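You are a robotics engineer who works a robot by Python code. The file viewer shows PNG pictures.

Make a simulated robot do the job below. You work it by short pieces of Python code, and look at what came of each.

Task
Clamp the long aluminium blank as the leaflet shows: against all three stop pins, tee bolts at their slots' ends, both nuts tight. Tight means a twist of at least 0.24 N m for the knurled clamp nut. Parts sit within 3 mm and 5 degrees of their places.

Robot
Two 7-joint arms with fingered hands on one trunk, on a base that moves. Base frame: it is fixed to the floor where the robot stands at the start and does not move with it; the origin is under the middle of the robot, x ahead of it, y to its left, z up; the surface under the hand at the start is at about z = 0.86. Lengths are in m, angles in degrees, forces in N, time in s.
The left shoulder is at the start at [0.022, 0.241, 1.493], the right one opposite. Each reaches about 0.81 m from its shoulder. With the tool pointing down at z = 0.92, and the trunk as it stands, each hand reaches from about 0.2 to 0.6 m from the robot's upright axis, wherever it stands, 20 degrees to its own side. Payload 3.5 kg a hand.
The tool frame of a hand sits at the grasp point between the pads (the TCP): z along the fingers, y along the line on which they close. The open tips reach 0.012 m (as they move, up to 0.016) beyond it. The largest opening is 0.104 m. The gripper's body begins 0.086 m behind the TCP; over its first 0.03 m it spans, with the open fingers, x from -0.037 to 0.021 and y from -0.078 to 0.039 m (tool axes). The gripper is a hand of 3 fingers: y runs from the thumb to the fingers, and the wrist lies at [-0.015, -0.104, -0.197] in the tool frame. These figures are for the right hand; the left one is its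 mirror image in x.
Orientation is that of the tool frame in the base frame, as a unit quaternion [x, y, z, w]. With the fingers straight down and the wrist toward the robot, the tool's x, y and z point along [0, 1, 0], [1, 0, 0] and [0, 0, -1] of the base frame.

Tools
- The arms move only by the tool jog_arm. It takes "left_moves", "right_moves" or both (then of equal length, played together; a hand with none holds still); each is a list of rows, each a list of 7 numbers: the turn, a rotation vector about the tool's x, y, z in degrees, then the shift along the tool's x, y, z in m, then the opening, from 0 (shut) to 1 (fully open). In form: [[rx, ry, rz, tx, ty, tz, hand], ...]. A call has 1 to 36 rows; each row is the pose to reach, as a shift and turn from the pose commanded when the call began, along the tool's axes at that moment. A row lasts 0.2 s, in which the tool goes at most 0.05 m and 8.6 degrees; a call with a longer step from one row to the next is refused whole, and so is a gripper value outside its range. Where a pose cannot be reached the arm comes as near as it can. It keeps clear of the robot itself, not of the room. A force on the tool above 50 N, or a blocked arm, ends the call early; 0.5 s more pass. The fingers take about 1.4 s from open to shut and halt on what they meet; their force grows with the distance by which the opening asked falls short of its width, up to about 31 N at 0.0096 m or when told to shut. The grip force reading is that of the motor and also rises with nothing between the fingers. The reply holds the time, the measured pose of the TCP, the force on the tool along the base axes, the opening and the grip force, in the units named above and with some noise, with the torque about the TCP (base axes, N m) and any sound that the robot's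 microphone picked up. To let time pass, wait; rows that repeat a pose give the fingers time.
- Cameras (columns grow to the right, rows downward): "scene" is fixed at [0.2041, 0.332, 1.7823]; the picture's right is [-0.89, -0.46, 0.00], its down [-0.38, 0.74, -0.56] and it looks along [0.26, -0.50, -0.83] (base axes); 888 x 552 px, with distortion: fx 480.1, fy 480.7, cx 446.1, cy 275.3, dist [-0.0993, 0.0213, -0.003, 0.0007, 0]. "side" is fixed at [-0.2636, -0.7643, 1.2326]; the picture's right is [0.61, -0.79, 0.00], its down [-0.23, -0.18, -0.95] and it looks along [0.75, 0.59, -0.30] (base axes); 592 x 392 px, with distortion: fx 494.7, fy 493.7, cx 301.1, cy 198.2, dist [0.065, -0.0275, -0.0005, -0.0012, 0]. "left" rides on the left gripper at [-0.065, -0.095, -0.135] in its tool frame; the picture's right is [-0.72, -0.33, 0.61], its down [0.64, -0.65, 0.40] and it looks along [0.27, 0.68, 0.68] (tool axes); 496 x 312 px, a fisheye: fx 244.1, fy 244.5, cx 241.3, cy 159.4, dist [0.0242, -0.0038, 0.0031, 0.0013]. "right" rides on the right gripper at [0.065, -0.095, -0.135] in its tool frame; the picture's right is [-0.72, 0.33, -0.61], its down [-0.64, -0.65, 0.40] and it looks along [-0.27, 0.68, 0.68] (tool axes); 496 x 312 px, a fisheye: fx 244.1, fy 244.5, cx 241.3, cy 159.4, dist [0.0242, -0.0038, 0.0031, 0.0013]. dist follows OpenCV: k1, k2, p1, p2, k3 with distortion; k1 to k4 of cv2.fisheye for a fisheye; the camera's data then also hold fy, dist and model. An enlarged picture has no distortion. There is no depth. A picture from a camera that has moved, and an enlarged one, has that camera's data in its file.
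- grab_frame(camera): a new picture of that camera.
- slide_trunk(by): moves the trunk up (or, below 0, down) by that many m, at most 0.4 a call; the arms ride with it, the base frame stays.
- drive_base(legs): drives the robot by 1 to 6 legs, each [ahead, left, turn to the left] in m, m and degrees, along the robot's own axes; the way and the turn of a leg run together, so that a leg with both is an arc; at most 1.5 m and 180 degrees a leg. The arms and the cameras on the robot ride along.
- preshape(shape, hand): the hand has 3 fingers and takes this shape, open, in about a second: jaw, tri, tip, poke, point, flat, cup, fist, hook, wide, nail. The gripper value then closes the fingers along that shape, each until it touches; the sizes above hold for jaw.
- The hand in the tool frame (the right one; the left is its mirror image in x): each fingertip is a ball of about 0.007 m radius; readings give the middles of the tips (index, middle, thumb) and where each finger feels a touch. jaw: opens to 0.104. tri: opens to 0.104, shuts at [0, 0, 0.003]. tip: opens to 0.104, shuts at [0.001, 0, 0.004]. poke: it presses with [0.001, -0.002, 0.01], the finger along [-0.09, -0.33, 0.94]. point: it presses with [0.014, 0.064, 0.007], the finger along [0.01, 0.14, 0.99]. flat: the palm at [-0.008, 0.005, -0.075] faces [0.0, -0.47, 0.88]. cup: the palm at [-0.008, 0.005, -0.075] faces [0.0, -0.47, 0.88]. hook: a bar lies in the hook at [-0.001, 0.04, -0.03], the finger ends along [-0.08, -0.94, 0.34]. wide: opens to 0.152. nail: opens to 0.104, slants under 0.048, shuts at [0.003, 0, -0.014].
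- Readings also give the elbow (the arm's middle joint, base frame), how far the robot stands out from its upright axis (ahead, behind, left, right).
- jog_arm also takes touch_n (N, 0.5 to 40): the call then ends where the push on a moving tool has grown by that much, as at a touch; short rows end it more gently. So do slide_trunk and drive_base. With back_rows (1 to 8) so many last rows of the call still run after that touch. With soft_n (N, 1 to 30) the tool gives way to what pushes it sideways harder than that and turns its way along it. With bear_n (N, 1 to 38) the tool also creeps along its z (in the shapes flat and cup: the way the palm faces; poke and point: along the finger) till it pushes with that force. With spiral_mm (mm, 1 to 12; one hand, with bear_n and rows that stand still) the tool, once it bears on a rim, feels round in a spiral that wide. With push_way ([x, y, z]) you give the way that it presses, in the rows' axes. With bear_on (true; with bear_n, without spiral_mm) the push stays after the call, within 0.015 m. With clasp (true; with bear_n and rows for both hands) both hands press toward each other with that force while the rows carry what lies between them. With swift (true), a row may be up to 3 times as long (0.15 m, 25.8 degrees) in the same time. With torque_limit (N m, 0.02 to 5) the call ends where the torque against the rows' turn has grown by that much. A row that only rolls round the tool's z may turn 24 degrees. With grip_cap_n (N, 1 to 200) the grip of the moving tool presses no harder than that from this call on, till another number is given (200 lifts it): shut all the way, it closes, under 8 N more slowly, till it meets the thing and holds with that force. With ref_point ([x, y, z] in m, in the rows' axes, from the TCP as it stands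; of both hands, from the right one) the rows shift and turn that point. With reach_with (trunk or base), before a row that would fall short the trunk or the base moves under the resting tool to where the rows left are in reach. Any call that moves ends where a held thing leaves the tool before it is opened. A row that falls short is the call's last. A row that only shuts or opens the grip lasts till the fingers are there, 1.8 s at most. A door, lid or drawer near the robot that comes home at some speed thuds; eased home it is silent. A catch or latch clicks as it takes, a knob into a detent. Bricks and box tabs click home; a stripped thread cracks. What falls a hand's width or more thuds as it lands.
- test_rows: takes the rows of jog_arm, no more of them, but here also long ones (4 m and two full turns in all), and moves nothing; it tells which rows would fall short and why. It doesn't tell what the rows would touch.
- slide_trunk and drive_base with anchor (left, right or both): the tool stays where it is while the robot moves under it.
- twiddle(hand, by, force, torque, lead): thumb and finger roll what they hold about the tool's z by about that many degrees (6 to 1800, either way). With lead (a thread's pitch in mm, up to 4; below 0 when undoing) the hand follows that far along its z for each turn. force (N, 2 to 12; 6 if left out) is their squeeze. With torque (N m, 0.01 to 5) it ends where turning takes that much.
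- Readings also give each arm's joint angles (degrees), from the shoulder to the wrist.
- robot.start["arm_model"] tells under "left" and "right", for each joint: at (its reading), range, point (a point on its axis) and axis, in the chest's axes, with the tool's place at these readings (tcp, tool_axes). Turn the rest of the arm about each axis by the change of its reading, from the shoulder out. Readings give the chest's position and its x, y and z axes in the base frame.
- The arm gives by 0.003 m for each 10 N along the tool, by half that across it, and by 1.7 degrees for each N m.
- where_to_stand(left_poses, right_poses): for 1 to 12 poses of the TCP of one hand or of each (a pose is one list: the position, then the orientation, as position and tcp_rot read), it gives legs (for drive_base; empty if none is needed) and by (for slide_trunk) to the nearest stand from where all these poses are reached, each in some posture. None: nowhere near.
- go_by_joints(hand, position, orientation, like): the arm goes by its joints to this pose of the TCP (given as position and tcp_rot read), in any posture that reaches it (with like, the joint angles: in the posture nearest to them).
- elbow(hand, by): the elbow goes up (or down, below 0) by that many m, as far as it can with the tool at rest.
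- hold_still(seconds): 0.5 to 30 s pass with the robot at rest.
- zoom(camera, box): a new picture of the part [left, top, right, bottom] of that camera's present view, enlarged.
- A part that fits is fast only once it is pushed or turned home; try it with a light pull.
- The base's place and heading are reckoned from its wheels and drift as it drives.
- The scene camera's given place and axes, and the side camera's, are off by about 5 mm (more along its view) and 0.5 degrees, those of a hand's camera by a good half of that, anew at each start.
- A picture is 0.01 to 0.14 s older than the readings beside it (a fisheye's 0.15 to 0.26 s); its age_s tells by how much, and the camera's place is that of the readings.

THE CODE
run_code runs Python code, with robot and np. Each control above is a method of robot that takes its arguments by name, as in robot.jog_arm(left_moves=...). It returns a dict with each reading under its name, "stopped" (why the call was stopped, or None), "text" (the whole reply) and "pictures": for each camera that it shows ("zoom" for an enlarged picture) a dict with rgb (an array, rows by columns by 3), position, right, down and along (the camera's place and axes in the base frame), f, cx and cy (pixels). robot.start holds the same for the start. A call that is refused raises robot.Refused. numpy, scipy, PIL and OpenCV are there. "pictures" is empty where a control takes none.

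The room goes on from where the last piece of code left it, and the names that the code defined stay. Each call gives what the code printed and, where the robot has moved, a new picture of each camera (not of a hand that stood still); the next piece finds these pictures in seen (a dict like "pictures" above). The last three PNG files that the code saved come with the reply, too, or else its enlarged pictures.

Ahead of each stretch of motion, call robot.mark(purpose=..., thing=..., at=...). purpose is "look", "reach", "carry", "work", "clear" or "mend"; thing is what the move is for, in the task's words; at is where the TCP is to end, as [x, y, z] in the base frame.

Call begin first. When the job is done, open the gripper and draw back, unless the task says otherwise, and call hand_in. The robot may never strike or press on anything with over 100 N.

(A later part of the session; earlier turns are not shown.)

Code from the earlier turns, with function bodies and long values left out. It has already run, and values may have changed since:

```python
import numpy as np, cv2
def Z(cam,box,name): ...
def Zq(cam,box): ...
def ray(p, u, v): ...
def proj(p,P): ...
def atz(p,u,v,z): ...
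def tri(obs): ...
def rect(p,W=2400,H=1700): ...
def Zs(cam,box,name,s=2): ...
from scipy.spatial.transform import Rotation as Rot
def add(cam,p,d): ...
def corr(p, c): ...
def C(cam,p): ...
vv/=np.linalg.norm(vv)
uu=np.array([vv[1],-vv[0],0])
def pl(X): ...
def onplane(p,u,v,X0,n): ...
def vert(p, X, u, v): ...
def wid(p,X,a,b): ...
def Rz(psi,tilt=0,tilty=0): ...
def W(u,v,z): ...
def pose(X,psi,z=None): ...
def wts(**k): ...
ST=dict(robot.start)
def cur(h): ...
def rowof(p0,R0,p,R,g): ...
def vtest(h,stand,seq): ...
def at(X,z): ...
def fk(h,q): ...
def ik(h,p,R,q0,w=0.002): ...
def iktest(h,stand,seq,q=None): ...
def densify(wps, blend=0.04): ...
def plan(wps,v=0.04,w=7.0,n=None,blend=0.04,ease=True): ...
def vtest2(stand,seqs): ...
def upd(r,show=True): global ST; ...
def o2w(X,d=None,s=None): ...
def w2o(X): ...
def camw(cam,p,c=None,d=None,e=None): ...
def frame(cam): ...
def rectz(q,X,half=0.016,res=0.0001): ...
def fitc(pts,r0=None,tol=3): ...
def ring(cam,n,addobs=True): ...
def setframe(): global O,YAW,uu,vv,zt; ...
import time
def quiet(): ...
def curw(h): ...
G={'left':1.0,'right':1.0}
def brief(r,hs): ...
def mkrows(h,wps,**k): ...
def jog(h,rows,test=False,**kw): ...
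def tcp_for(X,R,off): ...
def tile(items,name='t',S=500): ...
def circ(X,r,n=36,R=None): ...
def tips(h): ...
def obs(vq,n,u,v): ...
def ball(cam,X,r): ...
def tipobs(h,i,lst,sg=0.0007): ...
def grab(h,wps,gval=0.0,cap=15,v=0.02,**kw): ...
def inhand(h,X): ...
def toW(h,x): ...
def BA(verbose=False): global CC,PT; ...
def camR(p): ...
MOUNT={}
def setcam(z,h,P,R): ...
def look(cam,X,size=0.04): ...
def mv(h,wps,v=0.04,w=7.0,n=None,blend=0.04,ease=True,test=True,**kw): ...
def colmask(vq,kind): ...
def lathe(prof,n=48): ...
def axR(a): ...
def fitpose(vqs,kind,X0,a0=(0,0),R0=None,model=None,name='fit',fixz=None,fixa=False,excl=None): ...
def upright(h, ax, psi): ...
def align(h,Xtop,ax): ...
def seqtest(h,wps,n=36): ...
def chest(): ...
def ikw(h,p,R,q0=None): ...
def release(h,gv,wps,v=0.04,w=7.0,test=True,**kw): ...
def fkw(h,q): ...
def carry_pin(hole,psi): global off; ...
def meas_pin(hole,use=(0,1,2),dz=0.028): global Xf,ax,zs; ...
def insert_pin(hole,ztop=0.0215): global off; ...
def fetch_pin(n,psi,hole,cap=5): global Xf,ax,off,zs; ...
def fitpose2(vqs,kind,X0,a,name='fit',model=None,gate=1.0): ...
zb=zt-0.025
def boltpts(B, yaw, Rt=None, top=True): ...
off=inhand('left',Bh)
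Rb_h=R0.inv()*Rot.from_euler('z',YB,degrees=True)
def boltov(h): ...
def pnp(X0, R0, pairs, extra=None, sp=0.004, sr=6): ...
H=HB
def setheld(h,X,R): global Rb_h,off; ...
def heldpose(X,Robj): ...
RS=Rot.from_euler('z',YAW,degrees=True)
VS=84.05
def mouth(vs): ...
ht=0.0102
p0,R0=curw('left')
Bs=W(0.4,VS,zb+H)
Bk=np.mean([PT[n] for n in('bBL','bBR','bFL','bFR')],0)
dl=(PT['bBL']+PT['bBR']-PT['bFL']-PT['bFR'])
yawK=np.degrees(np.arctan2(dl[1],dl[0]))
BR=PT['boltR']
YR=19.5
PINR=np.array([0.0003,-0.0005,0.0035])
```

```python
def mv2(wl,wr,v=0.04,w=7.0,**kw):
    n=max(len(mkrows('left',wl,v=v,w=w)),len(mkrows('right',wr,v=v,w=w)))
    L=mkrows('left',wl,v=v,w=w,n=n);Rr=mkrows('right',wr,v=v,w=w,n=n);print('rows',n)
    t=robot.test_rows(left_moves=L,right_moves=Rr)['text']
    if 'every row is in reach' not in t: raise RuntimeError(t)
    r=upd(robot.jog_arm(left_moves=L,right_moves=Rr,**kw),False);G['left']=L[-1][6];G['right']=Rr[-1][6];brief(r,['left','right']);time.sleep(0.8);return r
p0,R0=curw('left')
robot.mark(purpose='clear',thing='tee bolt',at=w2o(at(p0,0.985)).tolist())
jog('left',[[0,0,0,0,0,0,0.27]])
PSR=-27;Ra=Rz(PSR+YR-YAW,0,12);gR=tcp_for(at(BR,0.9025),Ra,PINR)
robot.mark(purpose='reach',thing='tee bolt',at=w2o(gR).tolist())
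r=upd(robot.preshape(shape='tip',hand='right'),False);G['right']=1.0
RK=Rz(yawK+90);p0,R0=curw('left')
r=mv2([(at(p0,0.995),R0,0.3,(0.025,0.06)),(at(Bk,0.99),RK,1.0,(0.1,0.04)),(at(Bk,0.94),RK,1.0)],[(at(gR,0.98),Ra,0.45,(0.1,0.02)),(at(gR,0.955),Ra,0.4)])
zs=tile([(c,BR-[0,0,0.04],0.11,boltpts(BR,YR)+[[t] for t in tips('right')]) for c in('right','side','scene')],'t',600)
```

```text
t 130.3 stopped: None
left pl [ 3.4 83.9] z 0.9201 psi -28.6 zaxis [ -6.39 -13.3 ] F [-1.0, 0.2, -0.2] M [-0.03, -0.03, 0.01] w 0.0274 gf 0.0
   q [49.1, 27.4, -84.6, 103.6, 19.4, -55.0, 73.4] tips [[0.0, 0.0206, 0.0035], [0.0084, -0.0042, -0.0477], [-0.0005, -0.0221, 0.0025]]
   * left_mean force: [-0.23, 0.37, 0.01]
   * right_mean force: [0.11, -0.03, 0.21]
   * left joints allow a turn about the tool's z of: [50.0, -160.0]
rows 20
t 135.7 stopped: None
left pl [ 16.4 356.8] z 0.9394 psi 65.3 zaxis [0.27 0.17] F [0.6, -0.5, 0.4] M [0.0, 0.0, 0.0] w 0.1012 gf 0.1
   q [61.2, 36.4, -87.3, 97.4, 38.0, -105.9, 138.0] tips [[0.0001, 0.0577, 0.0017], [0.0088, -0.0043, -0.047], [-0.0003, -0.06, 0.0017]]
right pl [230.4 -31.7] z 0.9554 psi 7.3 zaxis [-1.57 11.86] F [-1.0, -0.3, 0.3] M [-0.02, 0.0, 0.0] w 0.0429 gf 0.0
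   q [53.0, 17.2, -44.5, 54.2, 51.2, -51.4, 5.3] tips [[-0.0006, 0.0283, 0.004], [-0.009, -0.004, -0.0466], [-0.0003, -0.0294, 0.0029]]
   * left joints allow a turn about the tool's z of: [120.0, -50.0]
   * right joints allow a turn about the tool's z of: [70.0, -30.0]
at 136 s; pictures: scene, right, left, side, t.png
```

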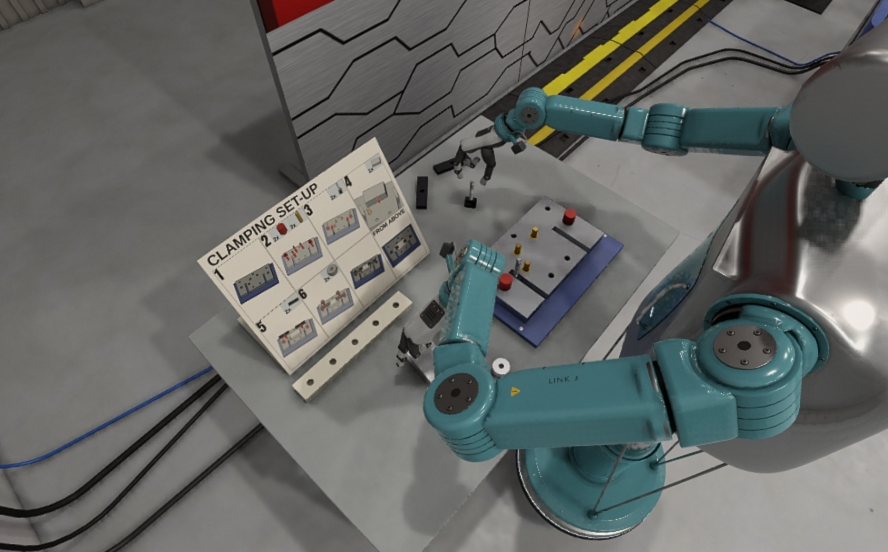

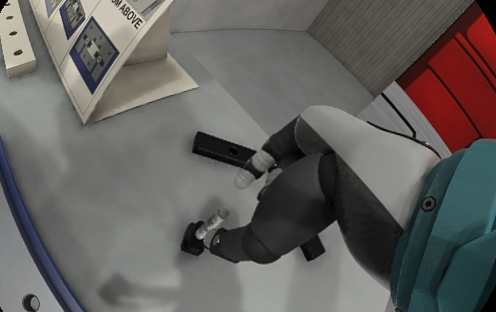

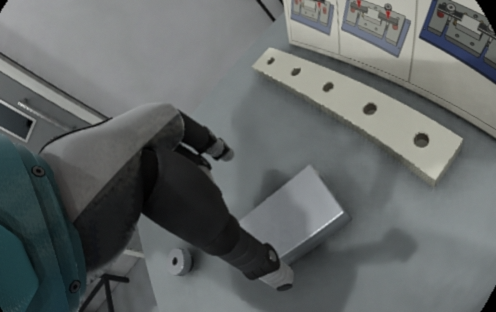

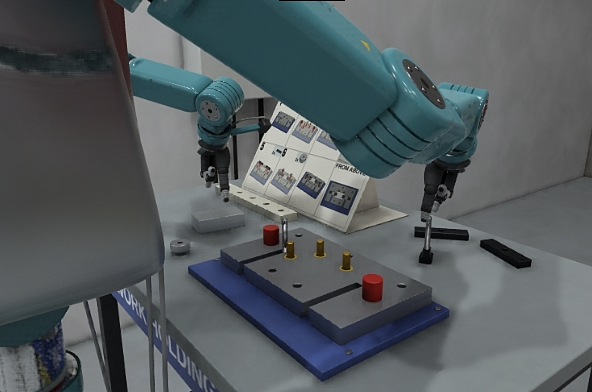

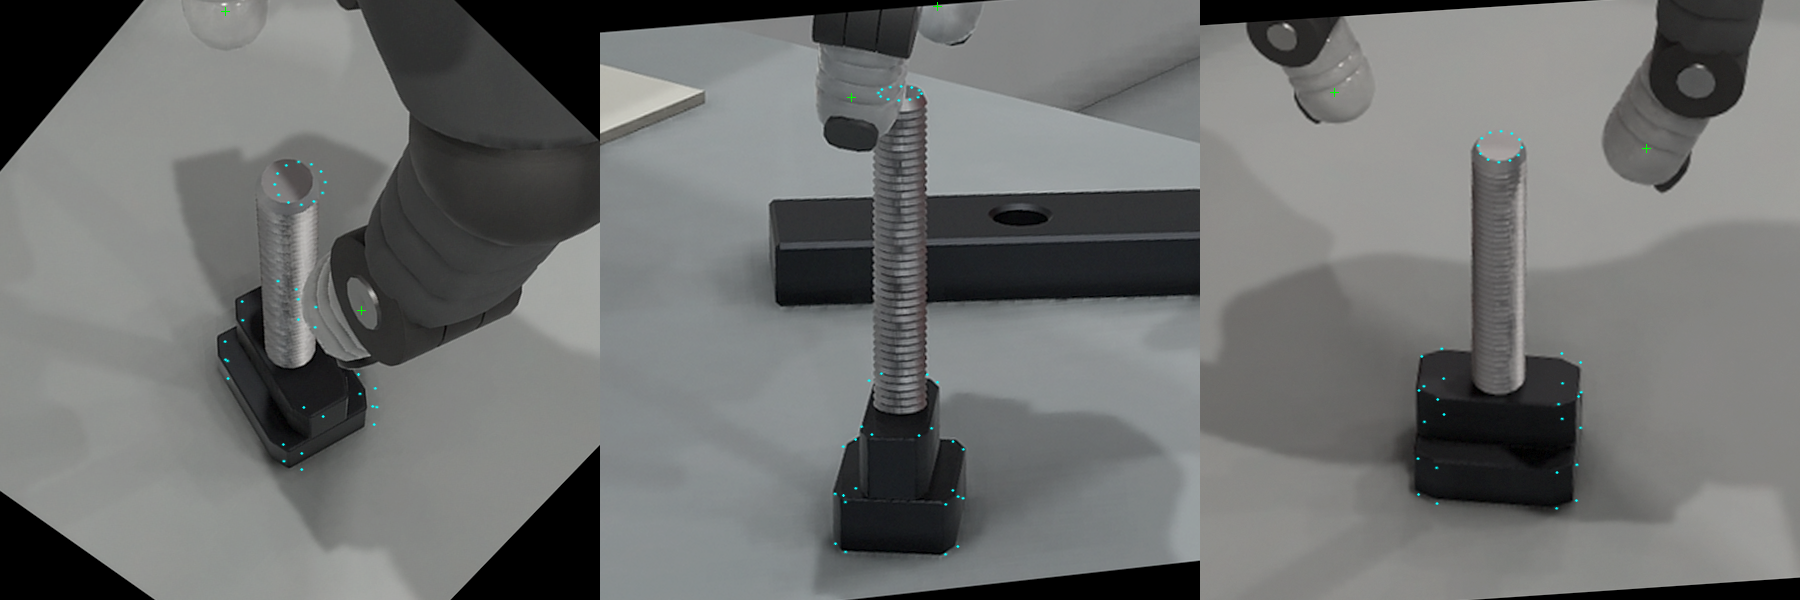

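```python
def camdiff(h):
    p=frame(h);P,R=cur(h);d=p['position']-P-R.apply(MOUNT[h][0]);dr=(camR(p)*(R*MOUNT[h][1]).inv()).as_rotvec()
    Rc=camR(p)*MOUNT[h][1].inv();Pc=p['position']-Rc.apply(MOUNT[h][0])
    return Pc-P,np.degrees(dr)
for h in('right','left'):
    d,dr=camdiff(h);print(h,(np.array([d@uu,d@vv,d[2]])*1000).round(1),dr.round(2))
q=camw('right',frame('right'));z=zs[0]
print('given-pose ray miss',[(np.cross(BR-c['position'],ray(c,*proj(c,BR)[0]))*0) for c in ()])
# where the stud top (seen at 287,181) lies by each pose
dcam=np.array([z['right'],z['down'],z['along']])
d=ray(z,287,181);print('by TCP',pl(z['position']+d*(BR[2]-z['position'][2])/d[2]).round(1))
Rfix=camR(q)*camR(camw('right',z['z'])).inv();d2=Rfix.apply(d);print('by given',pl(q['position']+d2*(BR[2]-q['position'][2])/d2[2]).round(1),'fixed cams',pl(BR).round(1))
def blankpts(X,R):
    return X+R.apply(np.array([[a*0.0503,b*0.029,c] for c in(0,-0.03) for a,b in((1,1),(1,-1),(-1,-1),(-1,1))]))
RKo=Rot.from_euler('z',yawK,degrees=True);Bk[2]=0.8603+0.03
zk=tile([(c,Bk,0.14,[[m] for m in blankpts(Bk,RKo)]+[[t] for t in tips('left')]) for c in('left','side')],'t',700)
```

```text
right [-1.2 -0.1 -1. ] [0.01 0.21 0.02]
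left [ 2.  -1.5  0.1] [-0.02  0.02 -0.04]
given-pose ray miss []
by TCP [229.1 -31.5  44.2]
by given [227.2 -31.7  44.2] fixed cams [228.8 -33.4  44.2]
at 136 s; pictures: t.png
```

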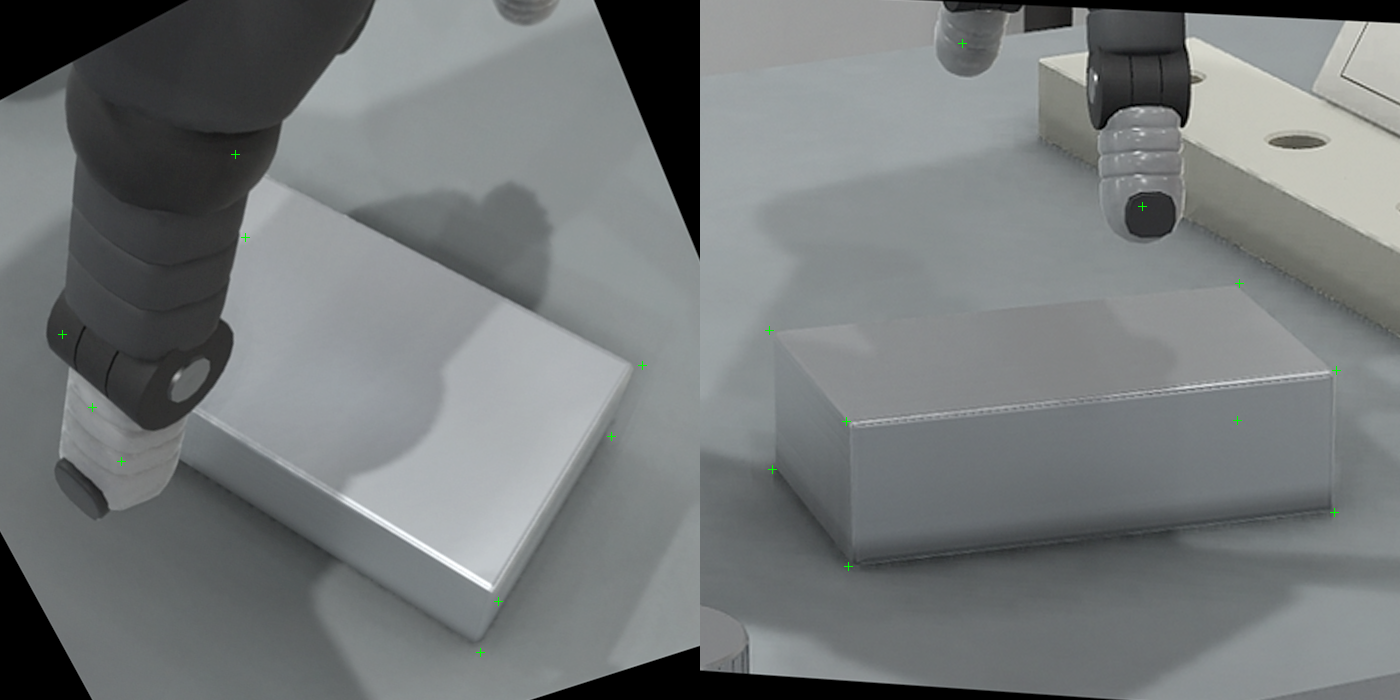

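```python
BRh=W(229.1,-31.5,BR[2]);gR=tcp_for(at(BRh,0.9025),Ra,PINR)
r=mv('right',[(gR,Ra,0.22)],v=0.02)
print('err',(pl(curw('right')[0])-pl(gR)).round(1))
zs=tile([(c,BR-[0,0,0.04],0.11,boltpts(BR,YR)+[[t] for t in tips('right')]) for c in('right','side','scene')],'t',600)
```

```text
rows 5
t 137.0 stopped: None
right pl [228.7 -32.6] z 0.9061 psi 7.2 zaxis [-1.63 11.76] F [-0.3, 0.2, 0.4] M [-0.01, -0.03, -0.04] w 0.0214 gf 0.1
   q [51.9, 13.0, -43.9, 42.5, 53.8, -43.9, -3.0] tips [[-0.0007, 0.0181, 0.0041], [-0.009, -0.004, -0.0466], [-0.0005, -0.0187, 0.0028]]
   * right joints allow a turn about the tool's z of: [60.0, -10.0]
err [-1.3 -0.4  0.2]
at 137 s; pictures: scene, right, side, t.png
```

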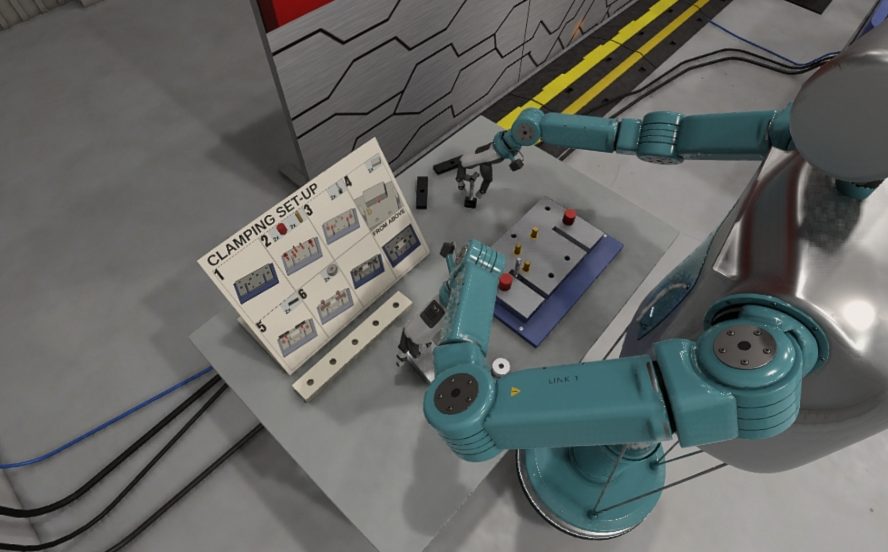

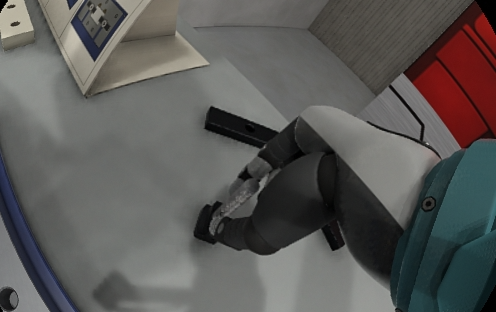

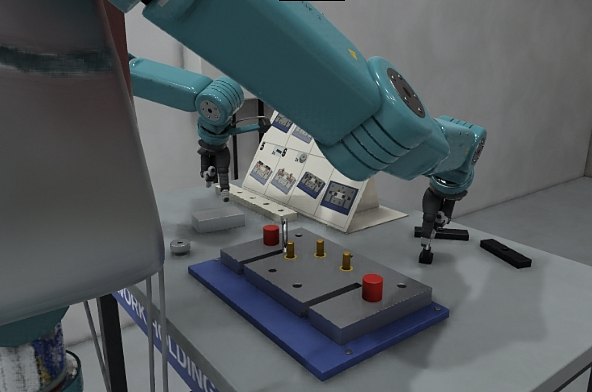

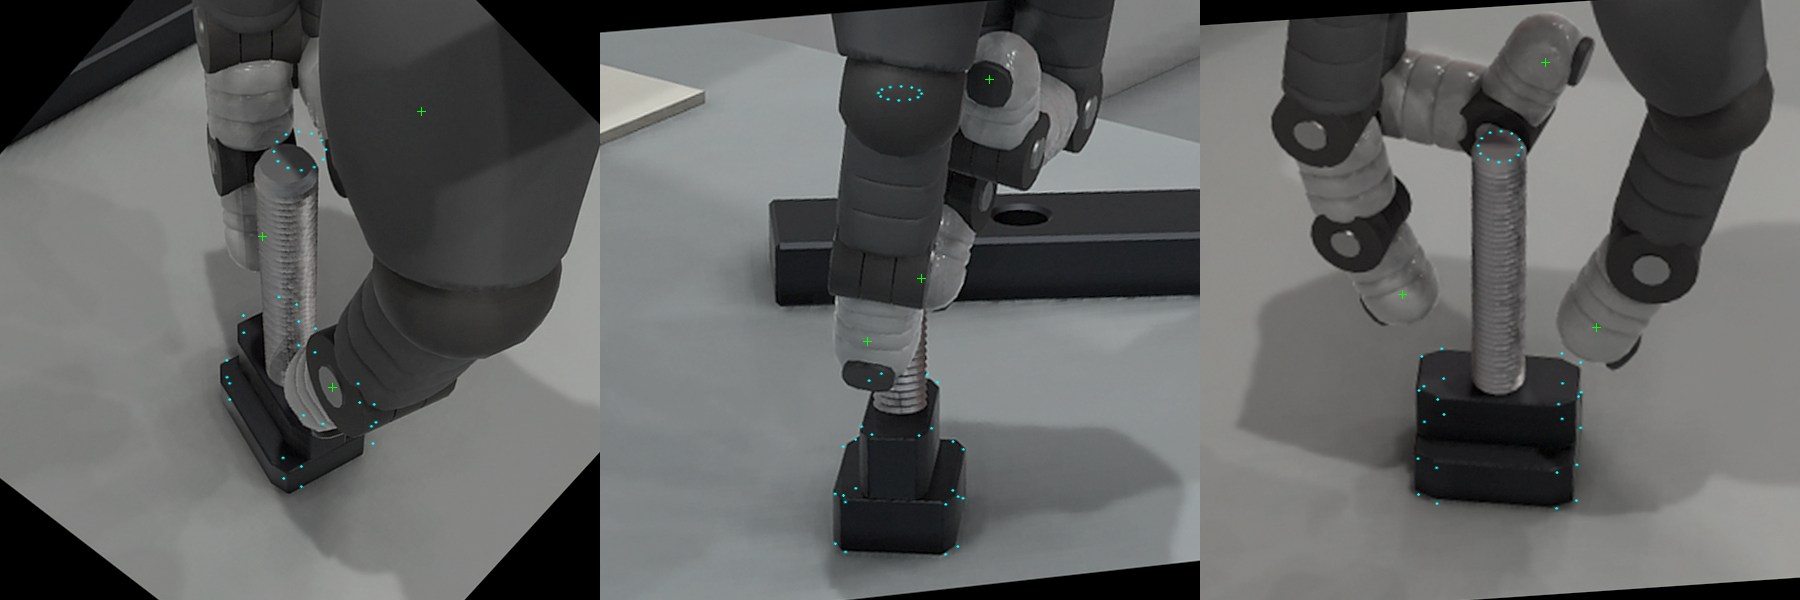

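```python
r=jog('right',[[0,0,0,0,0,0,0]],grip_cap_n=6)
t=r['right_touch'];print(t)
Tm=toW('right',(np.array(t[0],float)+np.array(t[2],float))/2)
setheld('right',at(Tm,BR[2]),Rot.from_euler('z',YR,degrees=True))
VR=-84.1
g,Rg=heldpose(W(-110,VR,zb+H+0.005),RS);p0,R0=curw('right')
robot.mark(purpose='carry',thing='tee bolt',at=w2o(g).tolist())
r=mv('right',[(p0+[0,0,0.012],R0,0,0.0),(at(p0,0.985),R0,0,(0.05,0.08)),(W(-20,-84,0.985),Rg,0,0.04),(at(g,0.965)-uu*0.004,Rg,0,(0.025,0.018)),(g,Rg,0)],v=0.03)
zs=tile([(c,toW('right',off)-[0,0,0.045]+uu*0.005,0.12,boltov('right')) for c in('right','side','scene')],'t',650)
```

```text
t 138.3 stopped: None
right pl [228.9 -32.8] z 0.9065 psi 7.2 zaxis [-1.56 11.85] F [0.9, 0.5, -0.3] M [0.02, 0.01, -0.01] w 0.004 gf 5.8
   q [51.9, 13.0, -43.9, 42.6, 53.7, -43.9, -2.8] tips [[0.0008, 0.0089, 0.0036], [-0.0091, -0.004, -0.0503], [0.0003, -0.0116, 0.0028]]
   * left_mean force: [0.08, -0.46, -0.18]
   * right_mean force: [-0.04, 0.02, 0.12]
   * right_touch: [[0.0014, 0.0031, 0.0033], -, [0.0003, -0.0052, 0.0022]]
   * right joints allow a turn about the tool's z of: [60.0, -10.0]
[[0.0014, 0.0031, 0.0033], None, [0.0003, -0.0052, 0.0022]]
rows 17
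t 142.1 stopped: None
right pl [-108.7  -89.3] z 0.9243 psi -27.0 zaxis [ 5.53 10.61] F [0.6, 0.5, -1.1] M [0.0, 0.0, 0.04] w 0.0043 gf 5.8
   q [-5.7, 43.3, -47.8, 137.2, -13.8, -79.1, 83.4] tips [[0.0008, 0.0089, 0.0036], [-0.0079, -0.0022, -0.0598], [0.0003, -0.0116, 0.0028]]
   * right_touch: [[0.0008, 0.002, 0.0041], -, [-0.0001, -0.006, 0.0027]]
   * right joints allow a turn about the tool's z of: [60.0, -80.0]
at 142 s; pictures: scene, right, side, t.png
```

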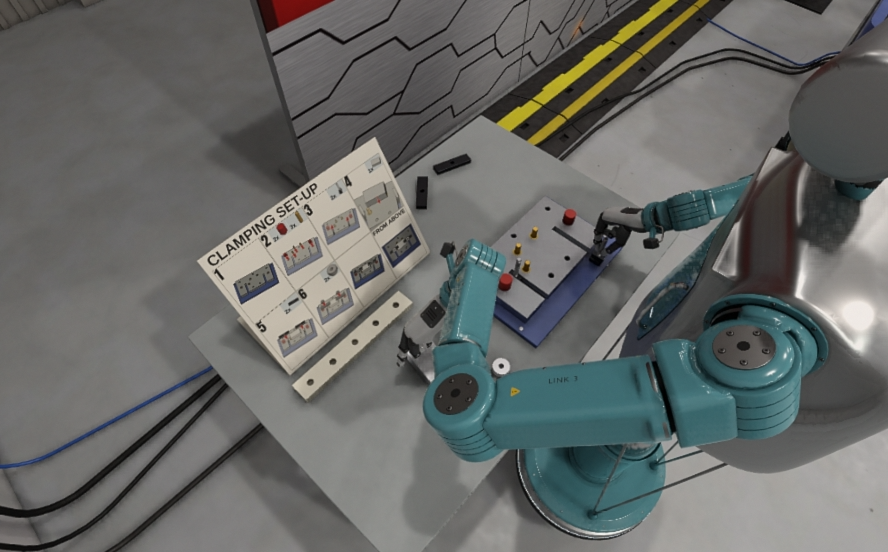

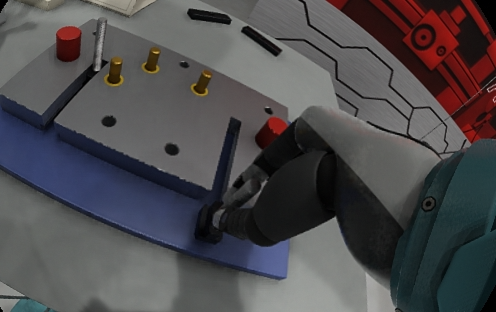

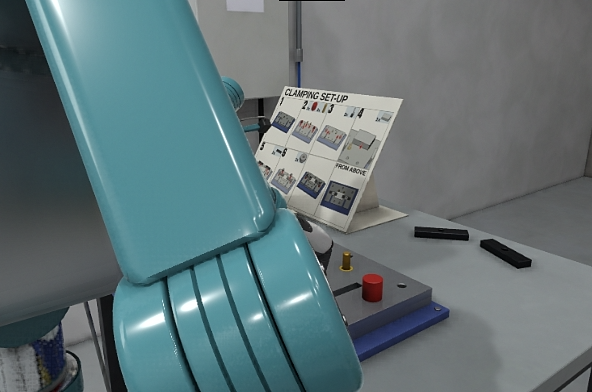

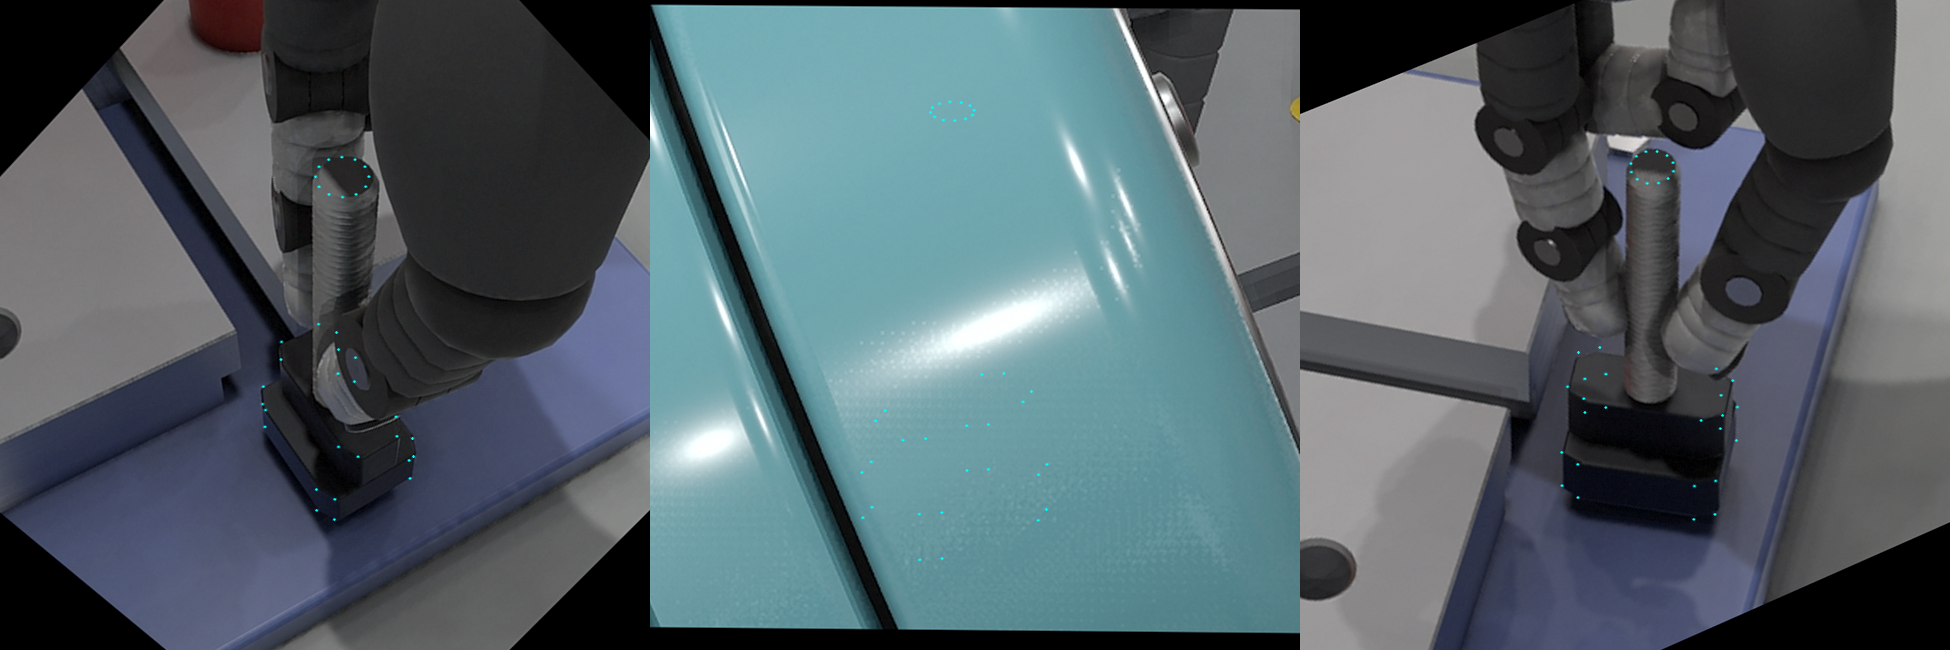

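```python
print(ST['right_elbow'])
GAM=0.45
zs=tile([(c,toW('right',off)-[0,0,0.072]+uu*0.009,0.07,boltov('right')+[[m] for m in mouth(VR)]) for c in('right','scene')],'t',850)
GAM=0.75
```

```text
[-0.1183, -0.6164, 1.1072]
at 142 s; pictures: t.png
```

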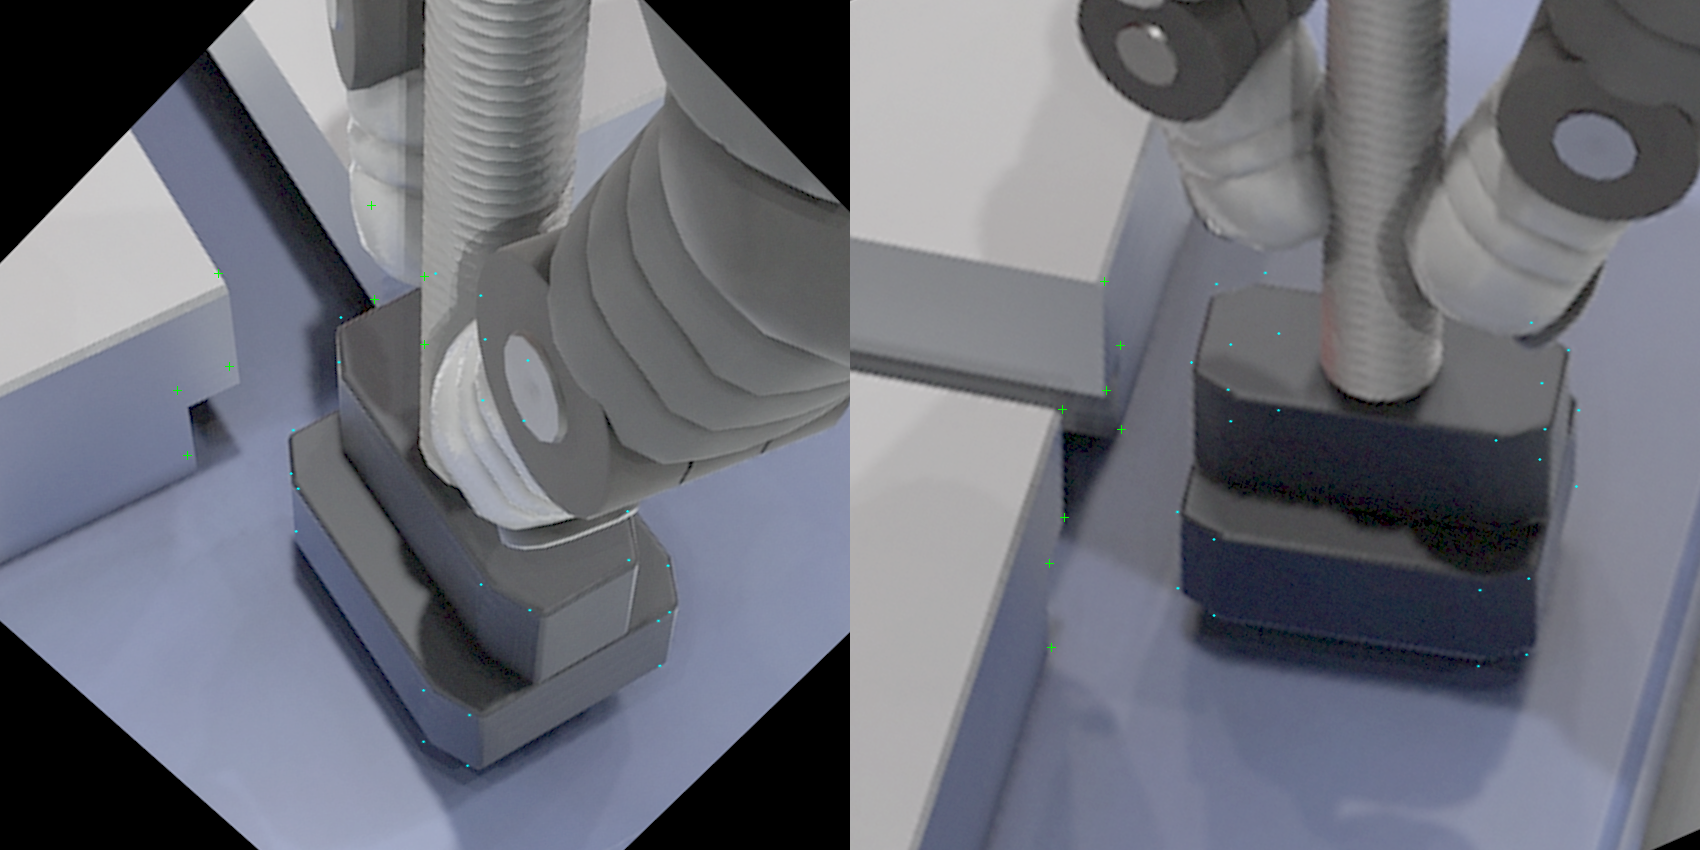

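```python
z0,z1_=zs;nt=0.0231
hand=[([-.0148,.0092,-H],482,768),([-.0148,-.0092,-H],667,660),([-.0148,.0092,-H+ht],482,713),([-.0148,-.0092,-H+ht],672,613),([-.0112,.0113,-H+ht],434,692),([.0112,.0113,-H+ht],294,484),([.0148,.0092,-H+ht],289,437),([.0112,.0113,-H],296,541),([-.0148,.0043,-H+nt],542,614),([-.0148,-.0043,-H+nt],636,565),([.0148,.0043,-H+nt],337,328),([.0112,.0064,-H+nt],341,373)]
sc=[([.0148,-.0043,-H+nt],362,298),([.0112,-.0064,-H+nt],405,285),([.0148,.0043,-H+nt],346,374),([.0112,.0064,-H+nt],385,397),([-.0112,.0064,-H+nt],652,436),([-.0148,.0043,-H+nt],699,425),([-.0148,-.0043,-H+nt],719,349),([.0148,.0092,-H+ht],331,514),([.0112,.0113,-H+ht],375,537),([-.0112,.0113,-H+ht],640,574),([-.0148,.0092,-H+ht],686,566),([.0148,.0092,-H],333,593),([.0112,.0113,-H],367,618),([-.0112,.0113,-H],638,660),([-.0148,.0092,-H],684,645)]
pairs=[(z1_,m,u+2,v-1) for m,u,v in sc]+[(z0,m,u-9.5,v-15) for m,u,v in hand]
Xb,Rb=pnp(toW('right',off),curw('right')[1]*Rb_h,pairs);print('bottom',pl(Xb+Rb.apply([0,0,-H])).round(2))
setheld('right',Xb,Rb)
g1,Rg=heldpose(W(-105,VR,zb+H+0.0008),RS);g2,_=heldpose(W(-102.5,VR,zb+H+0.0002),RS)
r=mv('right',[(g1,Rg,0,0.001),(g2,Rg,0)],v=0.003,w=2,touch_n=3)
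print('expected bottom',pl(toW('right',off)+(curw('right')[1]*Rb_h).apply([0,0,-H])).round(2))
GAM=0.45
zs=tile([(c,toW('right',off)-[0,0,0.072]+uu*0.006,0.07,boltpts(W(-102.5,VR,zb+H),YAW)+[[m] for m in mouth(VR)]) for c in('right','scene')],'t',800)
GAM=0.75
```

```text
res [ -1.3 -10.    3.7  -9.9  -5.3  -6.3  -5.8  -3.3  -1.7  -2.   -0.5  -4.2  -2.1  -8.3  -1.4  -0.9  -7.2   2.2  -2.7   5.6  -0.8   0.4  -3.2  -2.3
   0.9  -1.2  -2.6  -2.9  -1.   -1.1  -0.7  11.    1.9   9.4   1.3  13.8   6.8   0.8   1.6  12.   -4.4   7.3   0.5  10.2  -0.6   9.4   0.2   8.
   2.7   2.   -1.6   7.5  -5.    7.6]
at [-109.9  -86.7   63.7] yaw rel 3.0 tilt(u,v) [-0.2  0.1]
bottom [-109.6   -86.93  -20.43]
rows 6
t 143.8 stopped: None
right pl [-101.4  -86.5] z 0.9207 psi -30.0 zaxis [ 6.02 10.32] F [-0.3, 0.4, 0.0] M [-0.03, -0.01, -0.02] w 0.0043 gf 5.9
   q [-4.4, 40.9, -48.4, 135.4, -14.9, -81.1, 85.0] tips [[0.0008, 0.0089, 0.0036], [-0.0079, -0.0022, -0.0598], [0.0003, -0.0116, 0.0028]]
   * right_touch: [[0.0006, 0.0025, 0.0042], -, [0.0001, -0.0063, 0.003]]
   * right joints allow a turn about the tool's z of: [60.0, -80.0]
expected bottom [-102.18  -84.11  -24.03]
at 144 s; pictures: scene, right, side, t.png
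```

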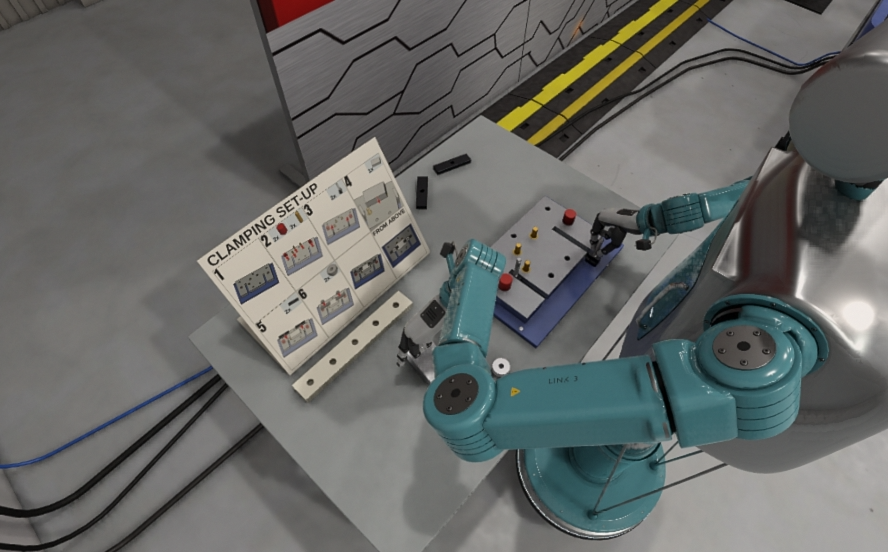

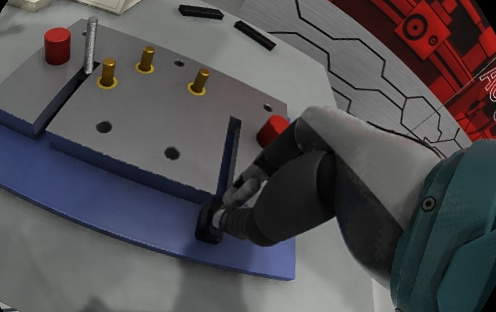

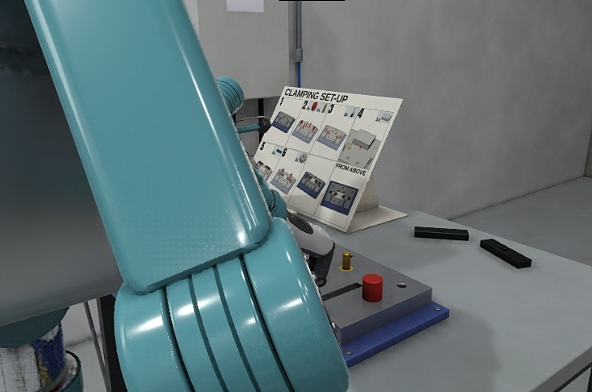

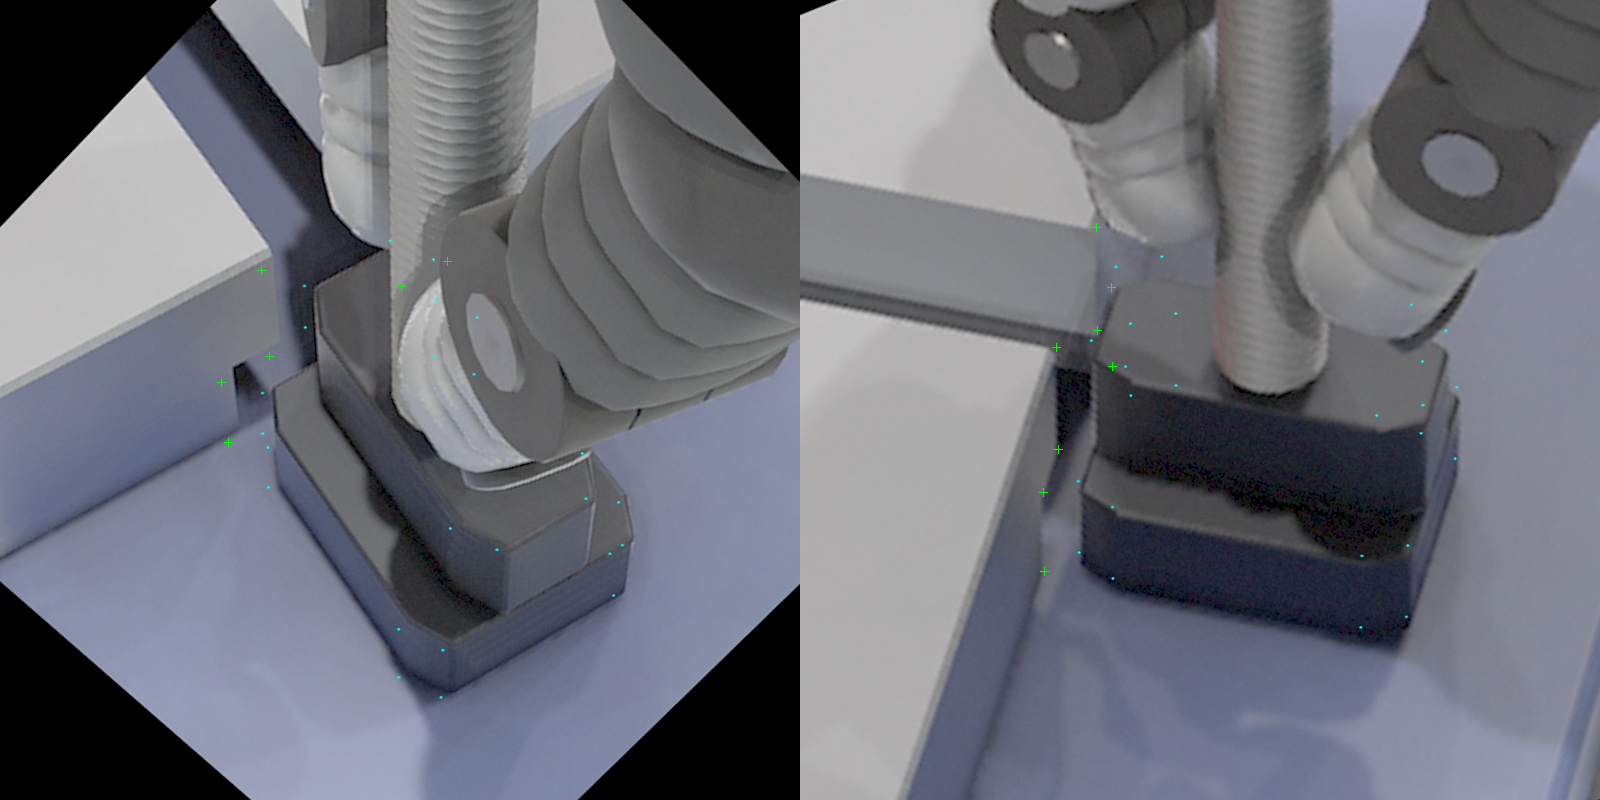

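```python
robot.mark(purpose='work',thing='tee bolt',at=w2o(W(0,VR,0.92)).tolist())
p0,R0=curw('right')
r=mv('right',[(p0+uu*0.003-vv*0.0006,R0,0,0.001),(p0+uu*0.015-vv*0.0006,R0,0)],v=0.005,touch_n=3)
GAM=0.55
zs=tile([(c,toW('right',off)-[0,0,0.047],0.11,boltpts(W(-87.5,VR,zb+H),YAW)+[[m] for m in mouth(VR)]) for c in('right','scene')],'t',600)
GAM=0.75
```

```text
rows 6
t 145.2 stopped: None
right pl [-87.3 -85.8] z 0.9196 psi -30.0 zaxis [ 6.02 10.32] F [-1.0, -0.1, 0.1] M [0.02, 0.0, -0.01] w 0.0043 gf 6.7
   q [-2.3, 40.3, -47.3, 133.7, -12.5, -80.7, 83.8] tips [[0.0008, 0.0089, 0.0036], [-0.0079, -0.0022, -0.0598], [0.0003, -0.0116, 0.0028]]
   * right_touch: [[0.0005, 0.0034, 0.0043], -, [-0.0001, -0.0064, 0.0035]]
   * right joints allow a turn about the tool's z of: [60.0, -80.0]
at 145 s; pictures: scene, right, side, t.png
```

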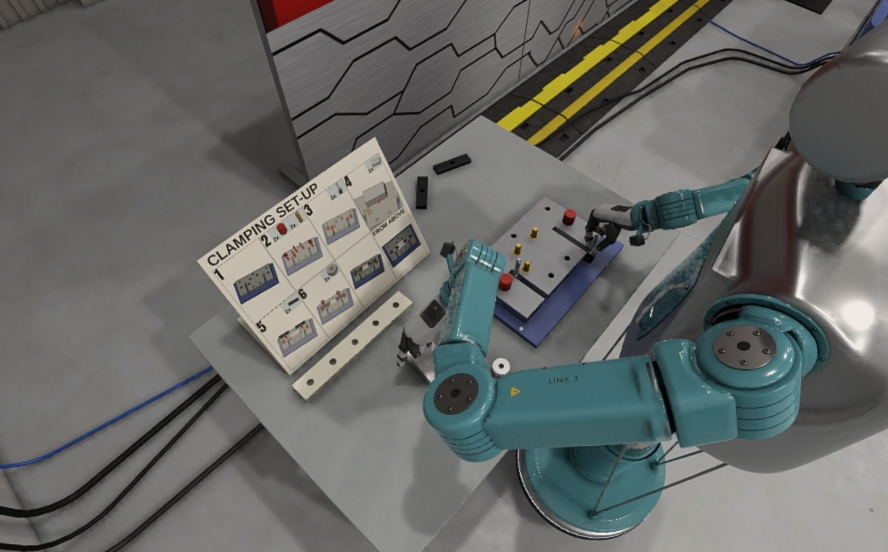

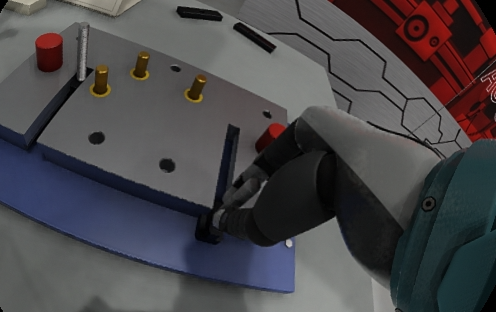

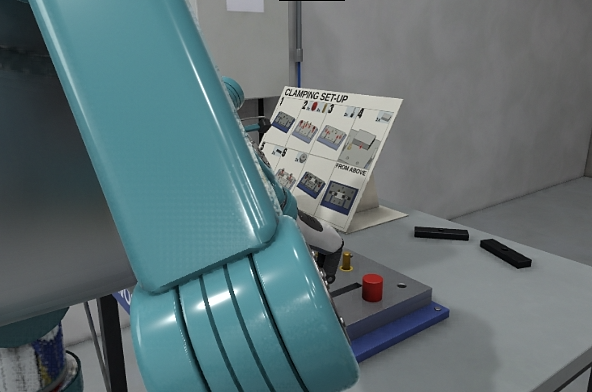

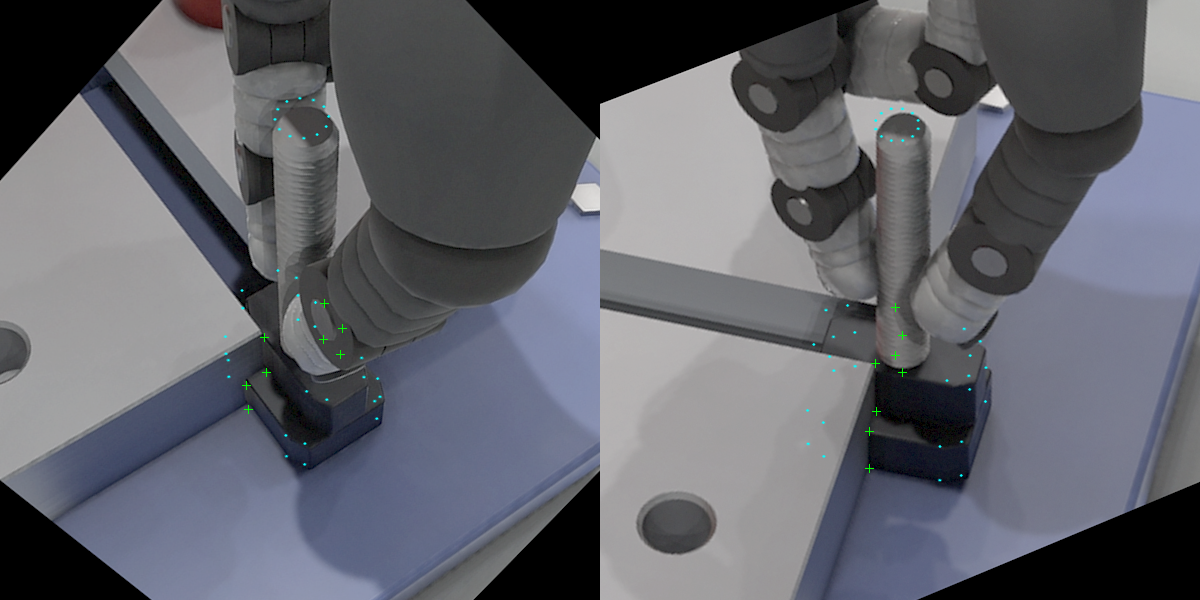

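```python
p0,R0=curw('right')
r=mv('right',[(p0+uu*0.093,R0,0)],v=0.005,touch_n=3)
Bs=W(0.4,VR,zb+H)
GAM=0.55
zs=tile([(c,Bs-[0,0,0.04],0.11,[boltpts(Bs,YAW)[i] for i in(0,3)]) for c in('right','side','scene')],'t',600)
GAM=0.75
```

```text
rows 21
t 146.7 stopped: stopped in row 5 (right hand): the force on the tool changed by as much as was asked; the commanded pose now lies on the row's line, as far along as the tool got
right pl [-76.9 -86.3] z 0.92 psi -30.0 zaxis [ 6.02 10.32] F [-0.8, 0.0, -0.1] M [-0.01, -0.05, 0.02] w 0.0057 gf 5.7
   q [-1.0, 39.6, -46.5, 132.5, -11.0, -80.5, 82.8] tips [[0.0008, 0.0089, 0.0036], [-0.008, -0.0026, -0.0593], [0.0006, -0.0118, 0.0032]]
   * right_touch: [[0.0011, 0.0037, 0.0038], -, [0.0009, -0.0062, 0.0034]]
   * right joints allow a turn about the tool's z of: [60.0, -80.0]
   * stopped in row 5 (right hand): the force on the tool changed by as much as was asked; the commanded pose now lies on the row's line, as far along as the tool got
at 147 s; pictures: scene, right, side, t.png
```

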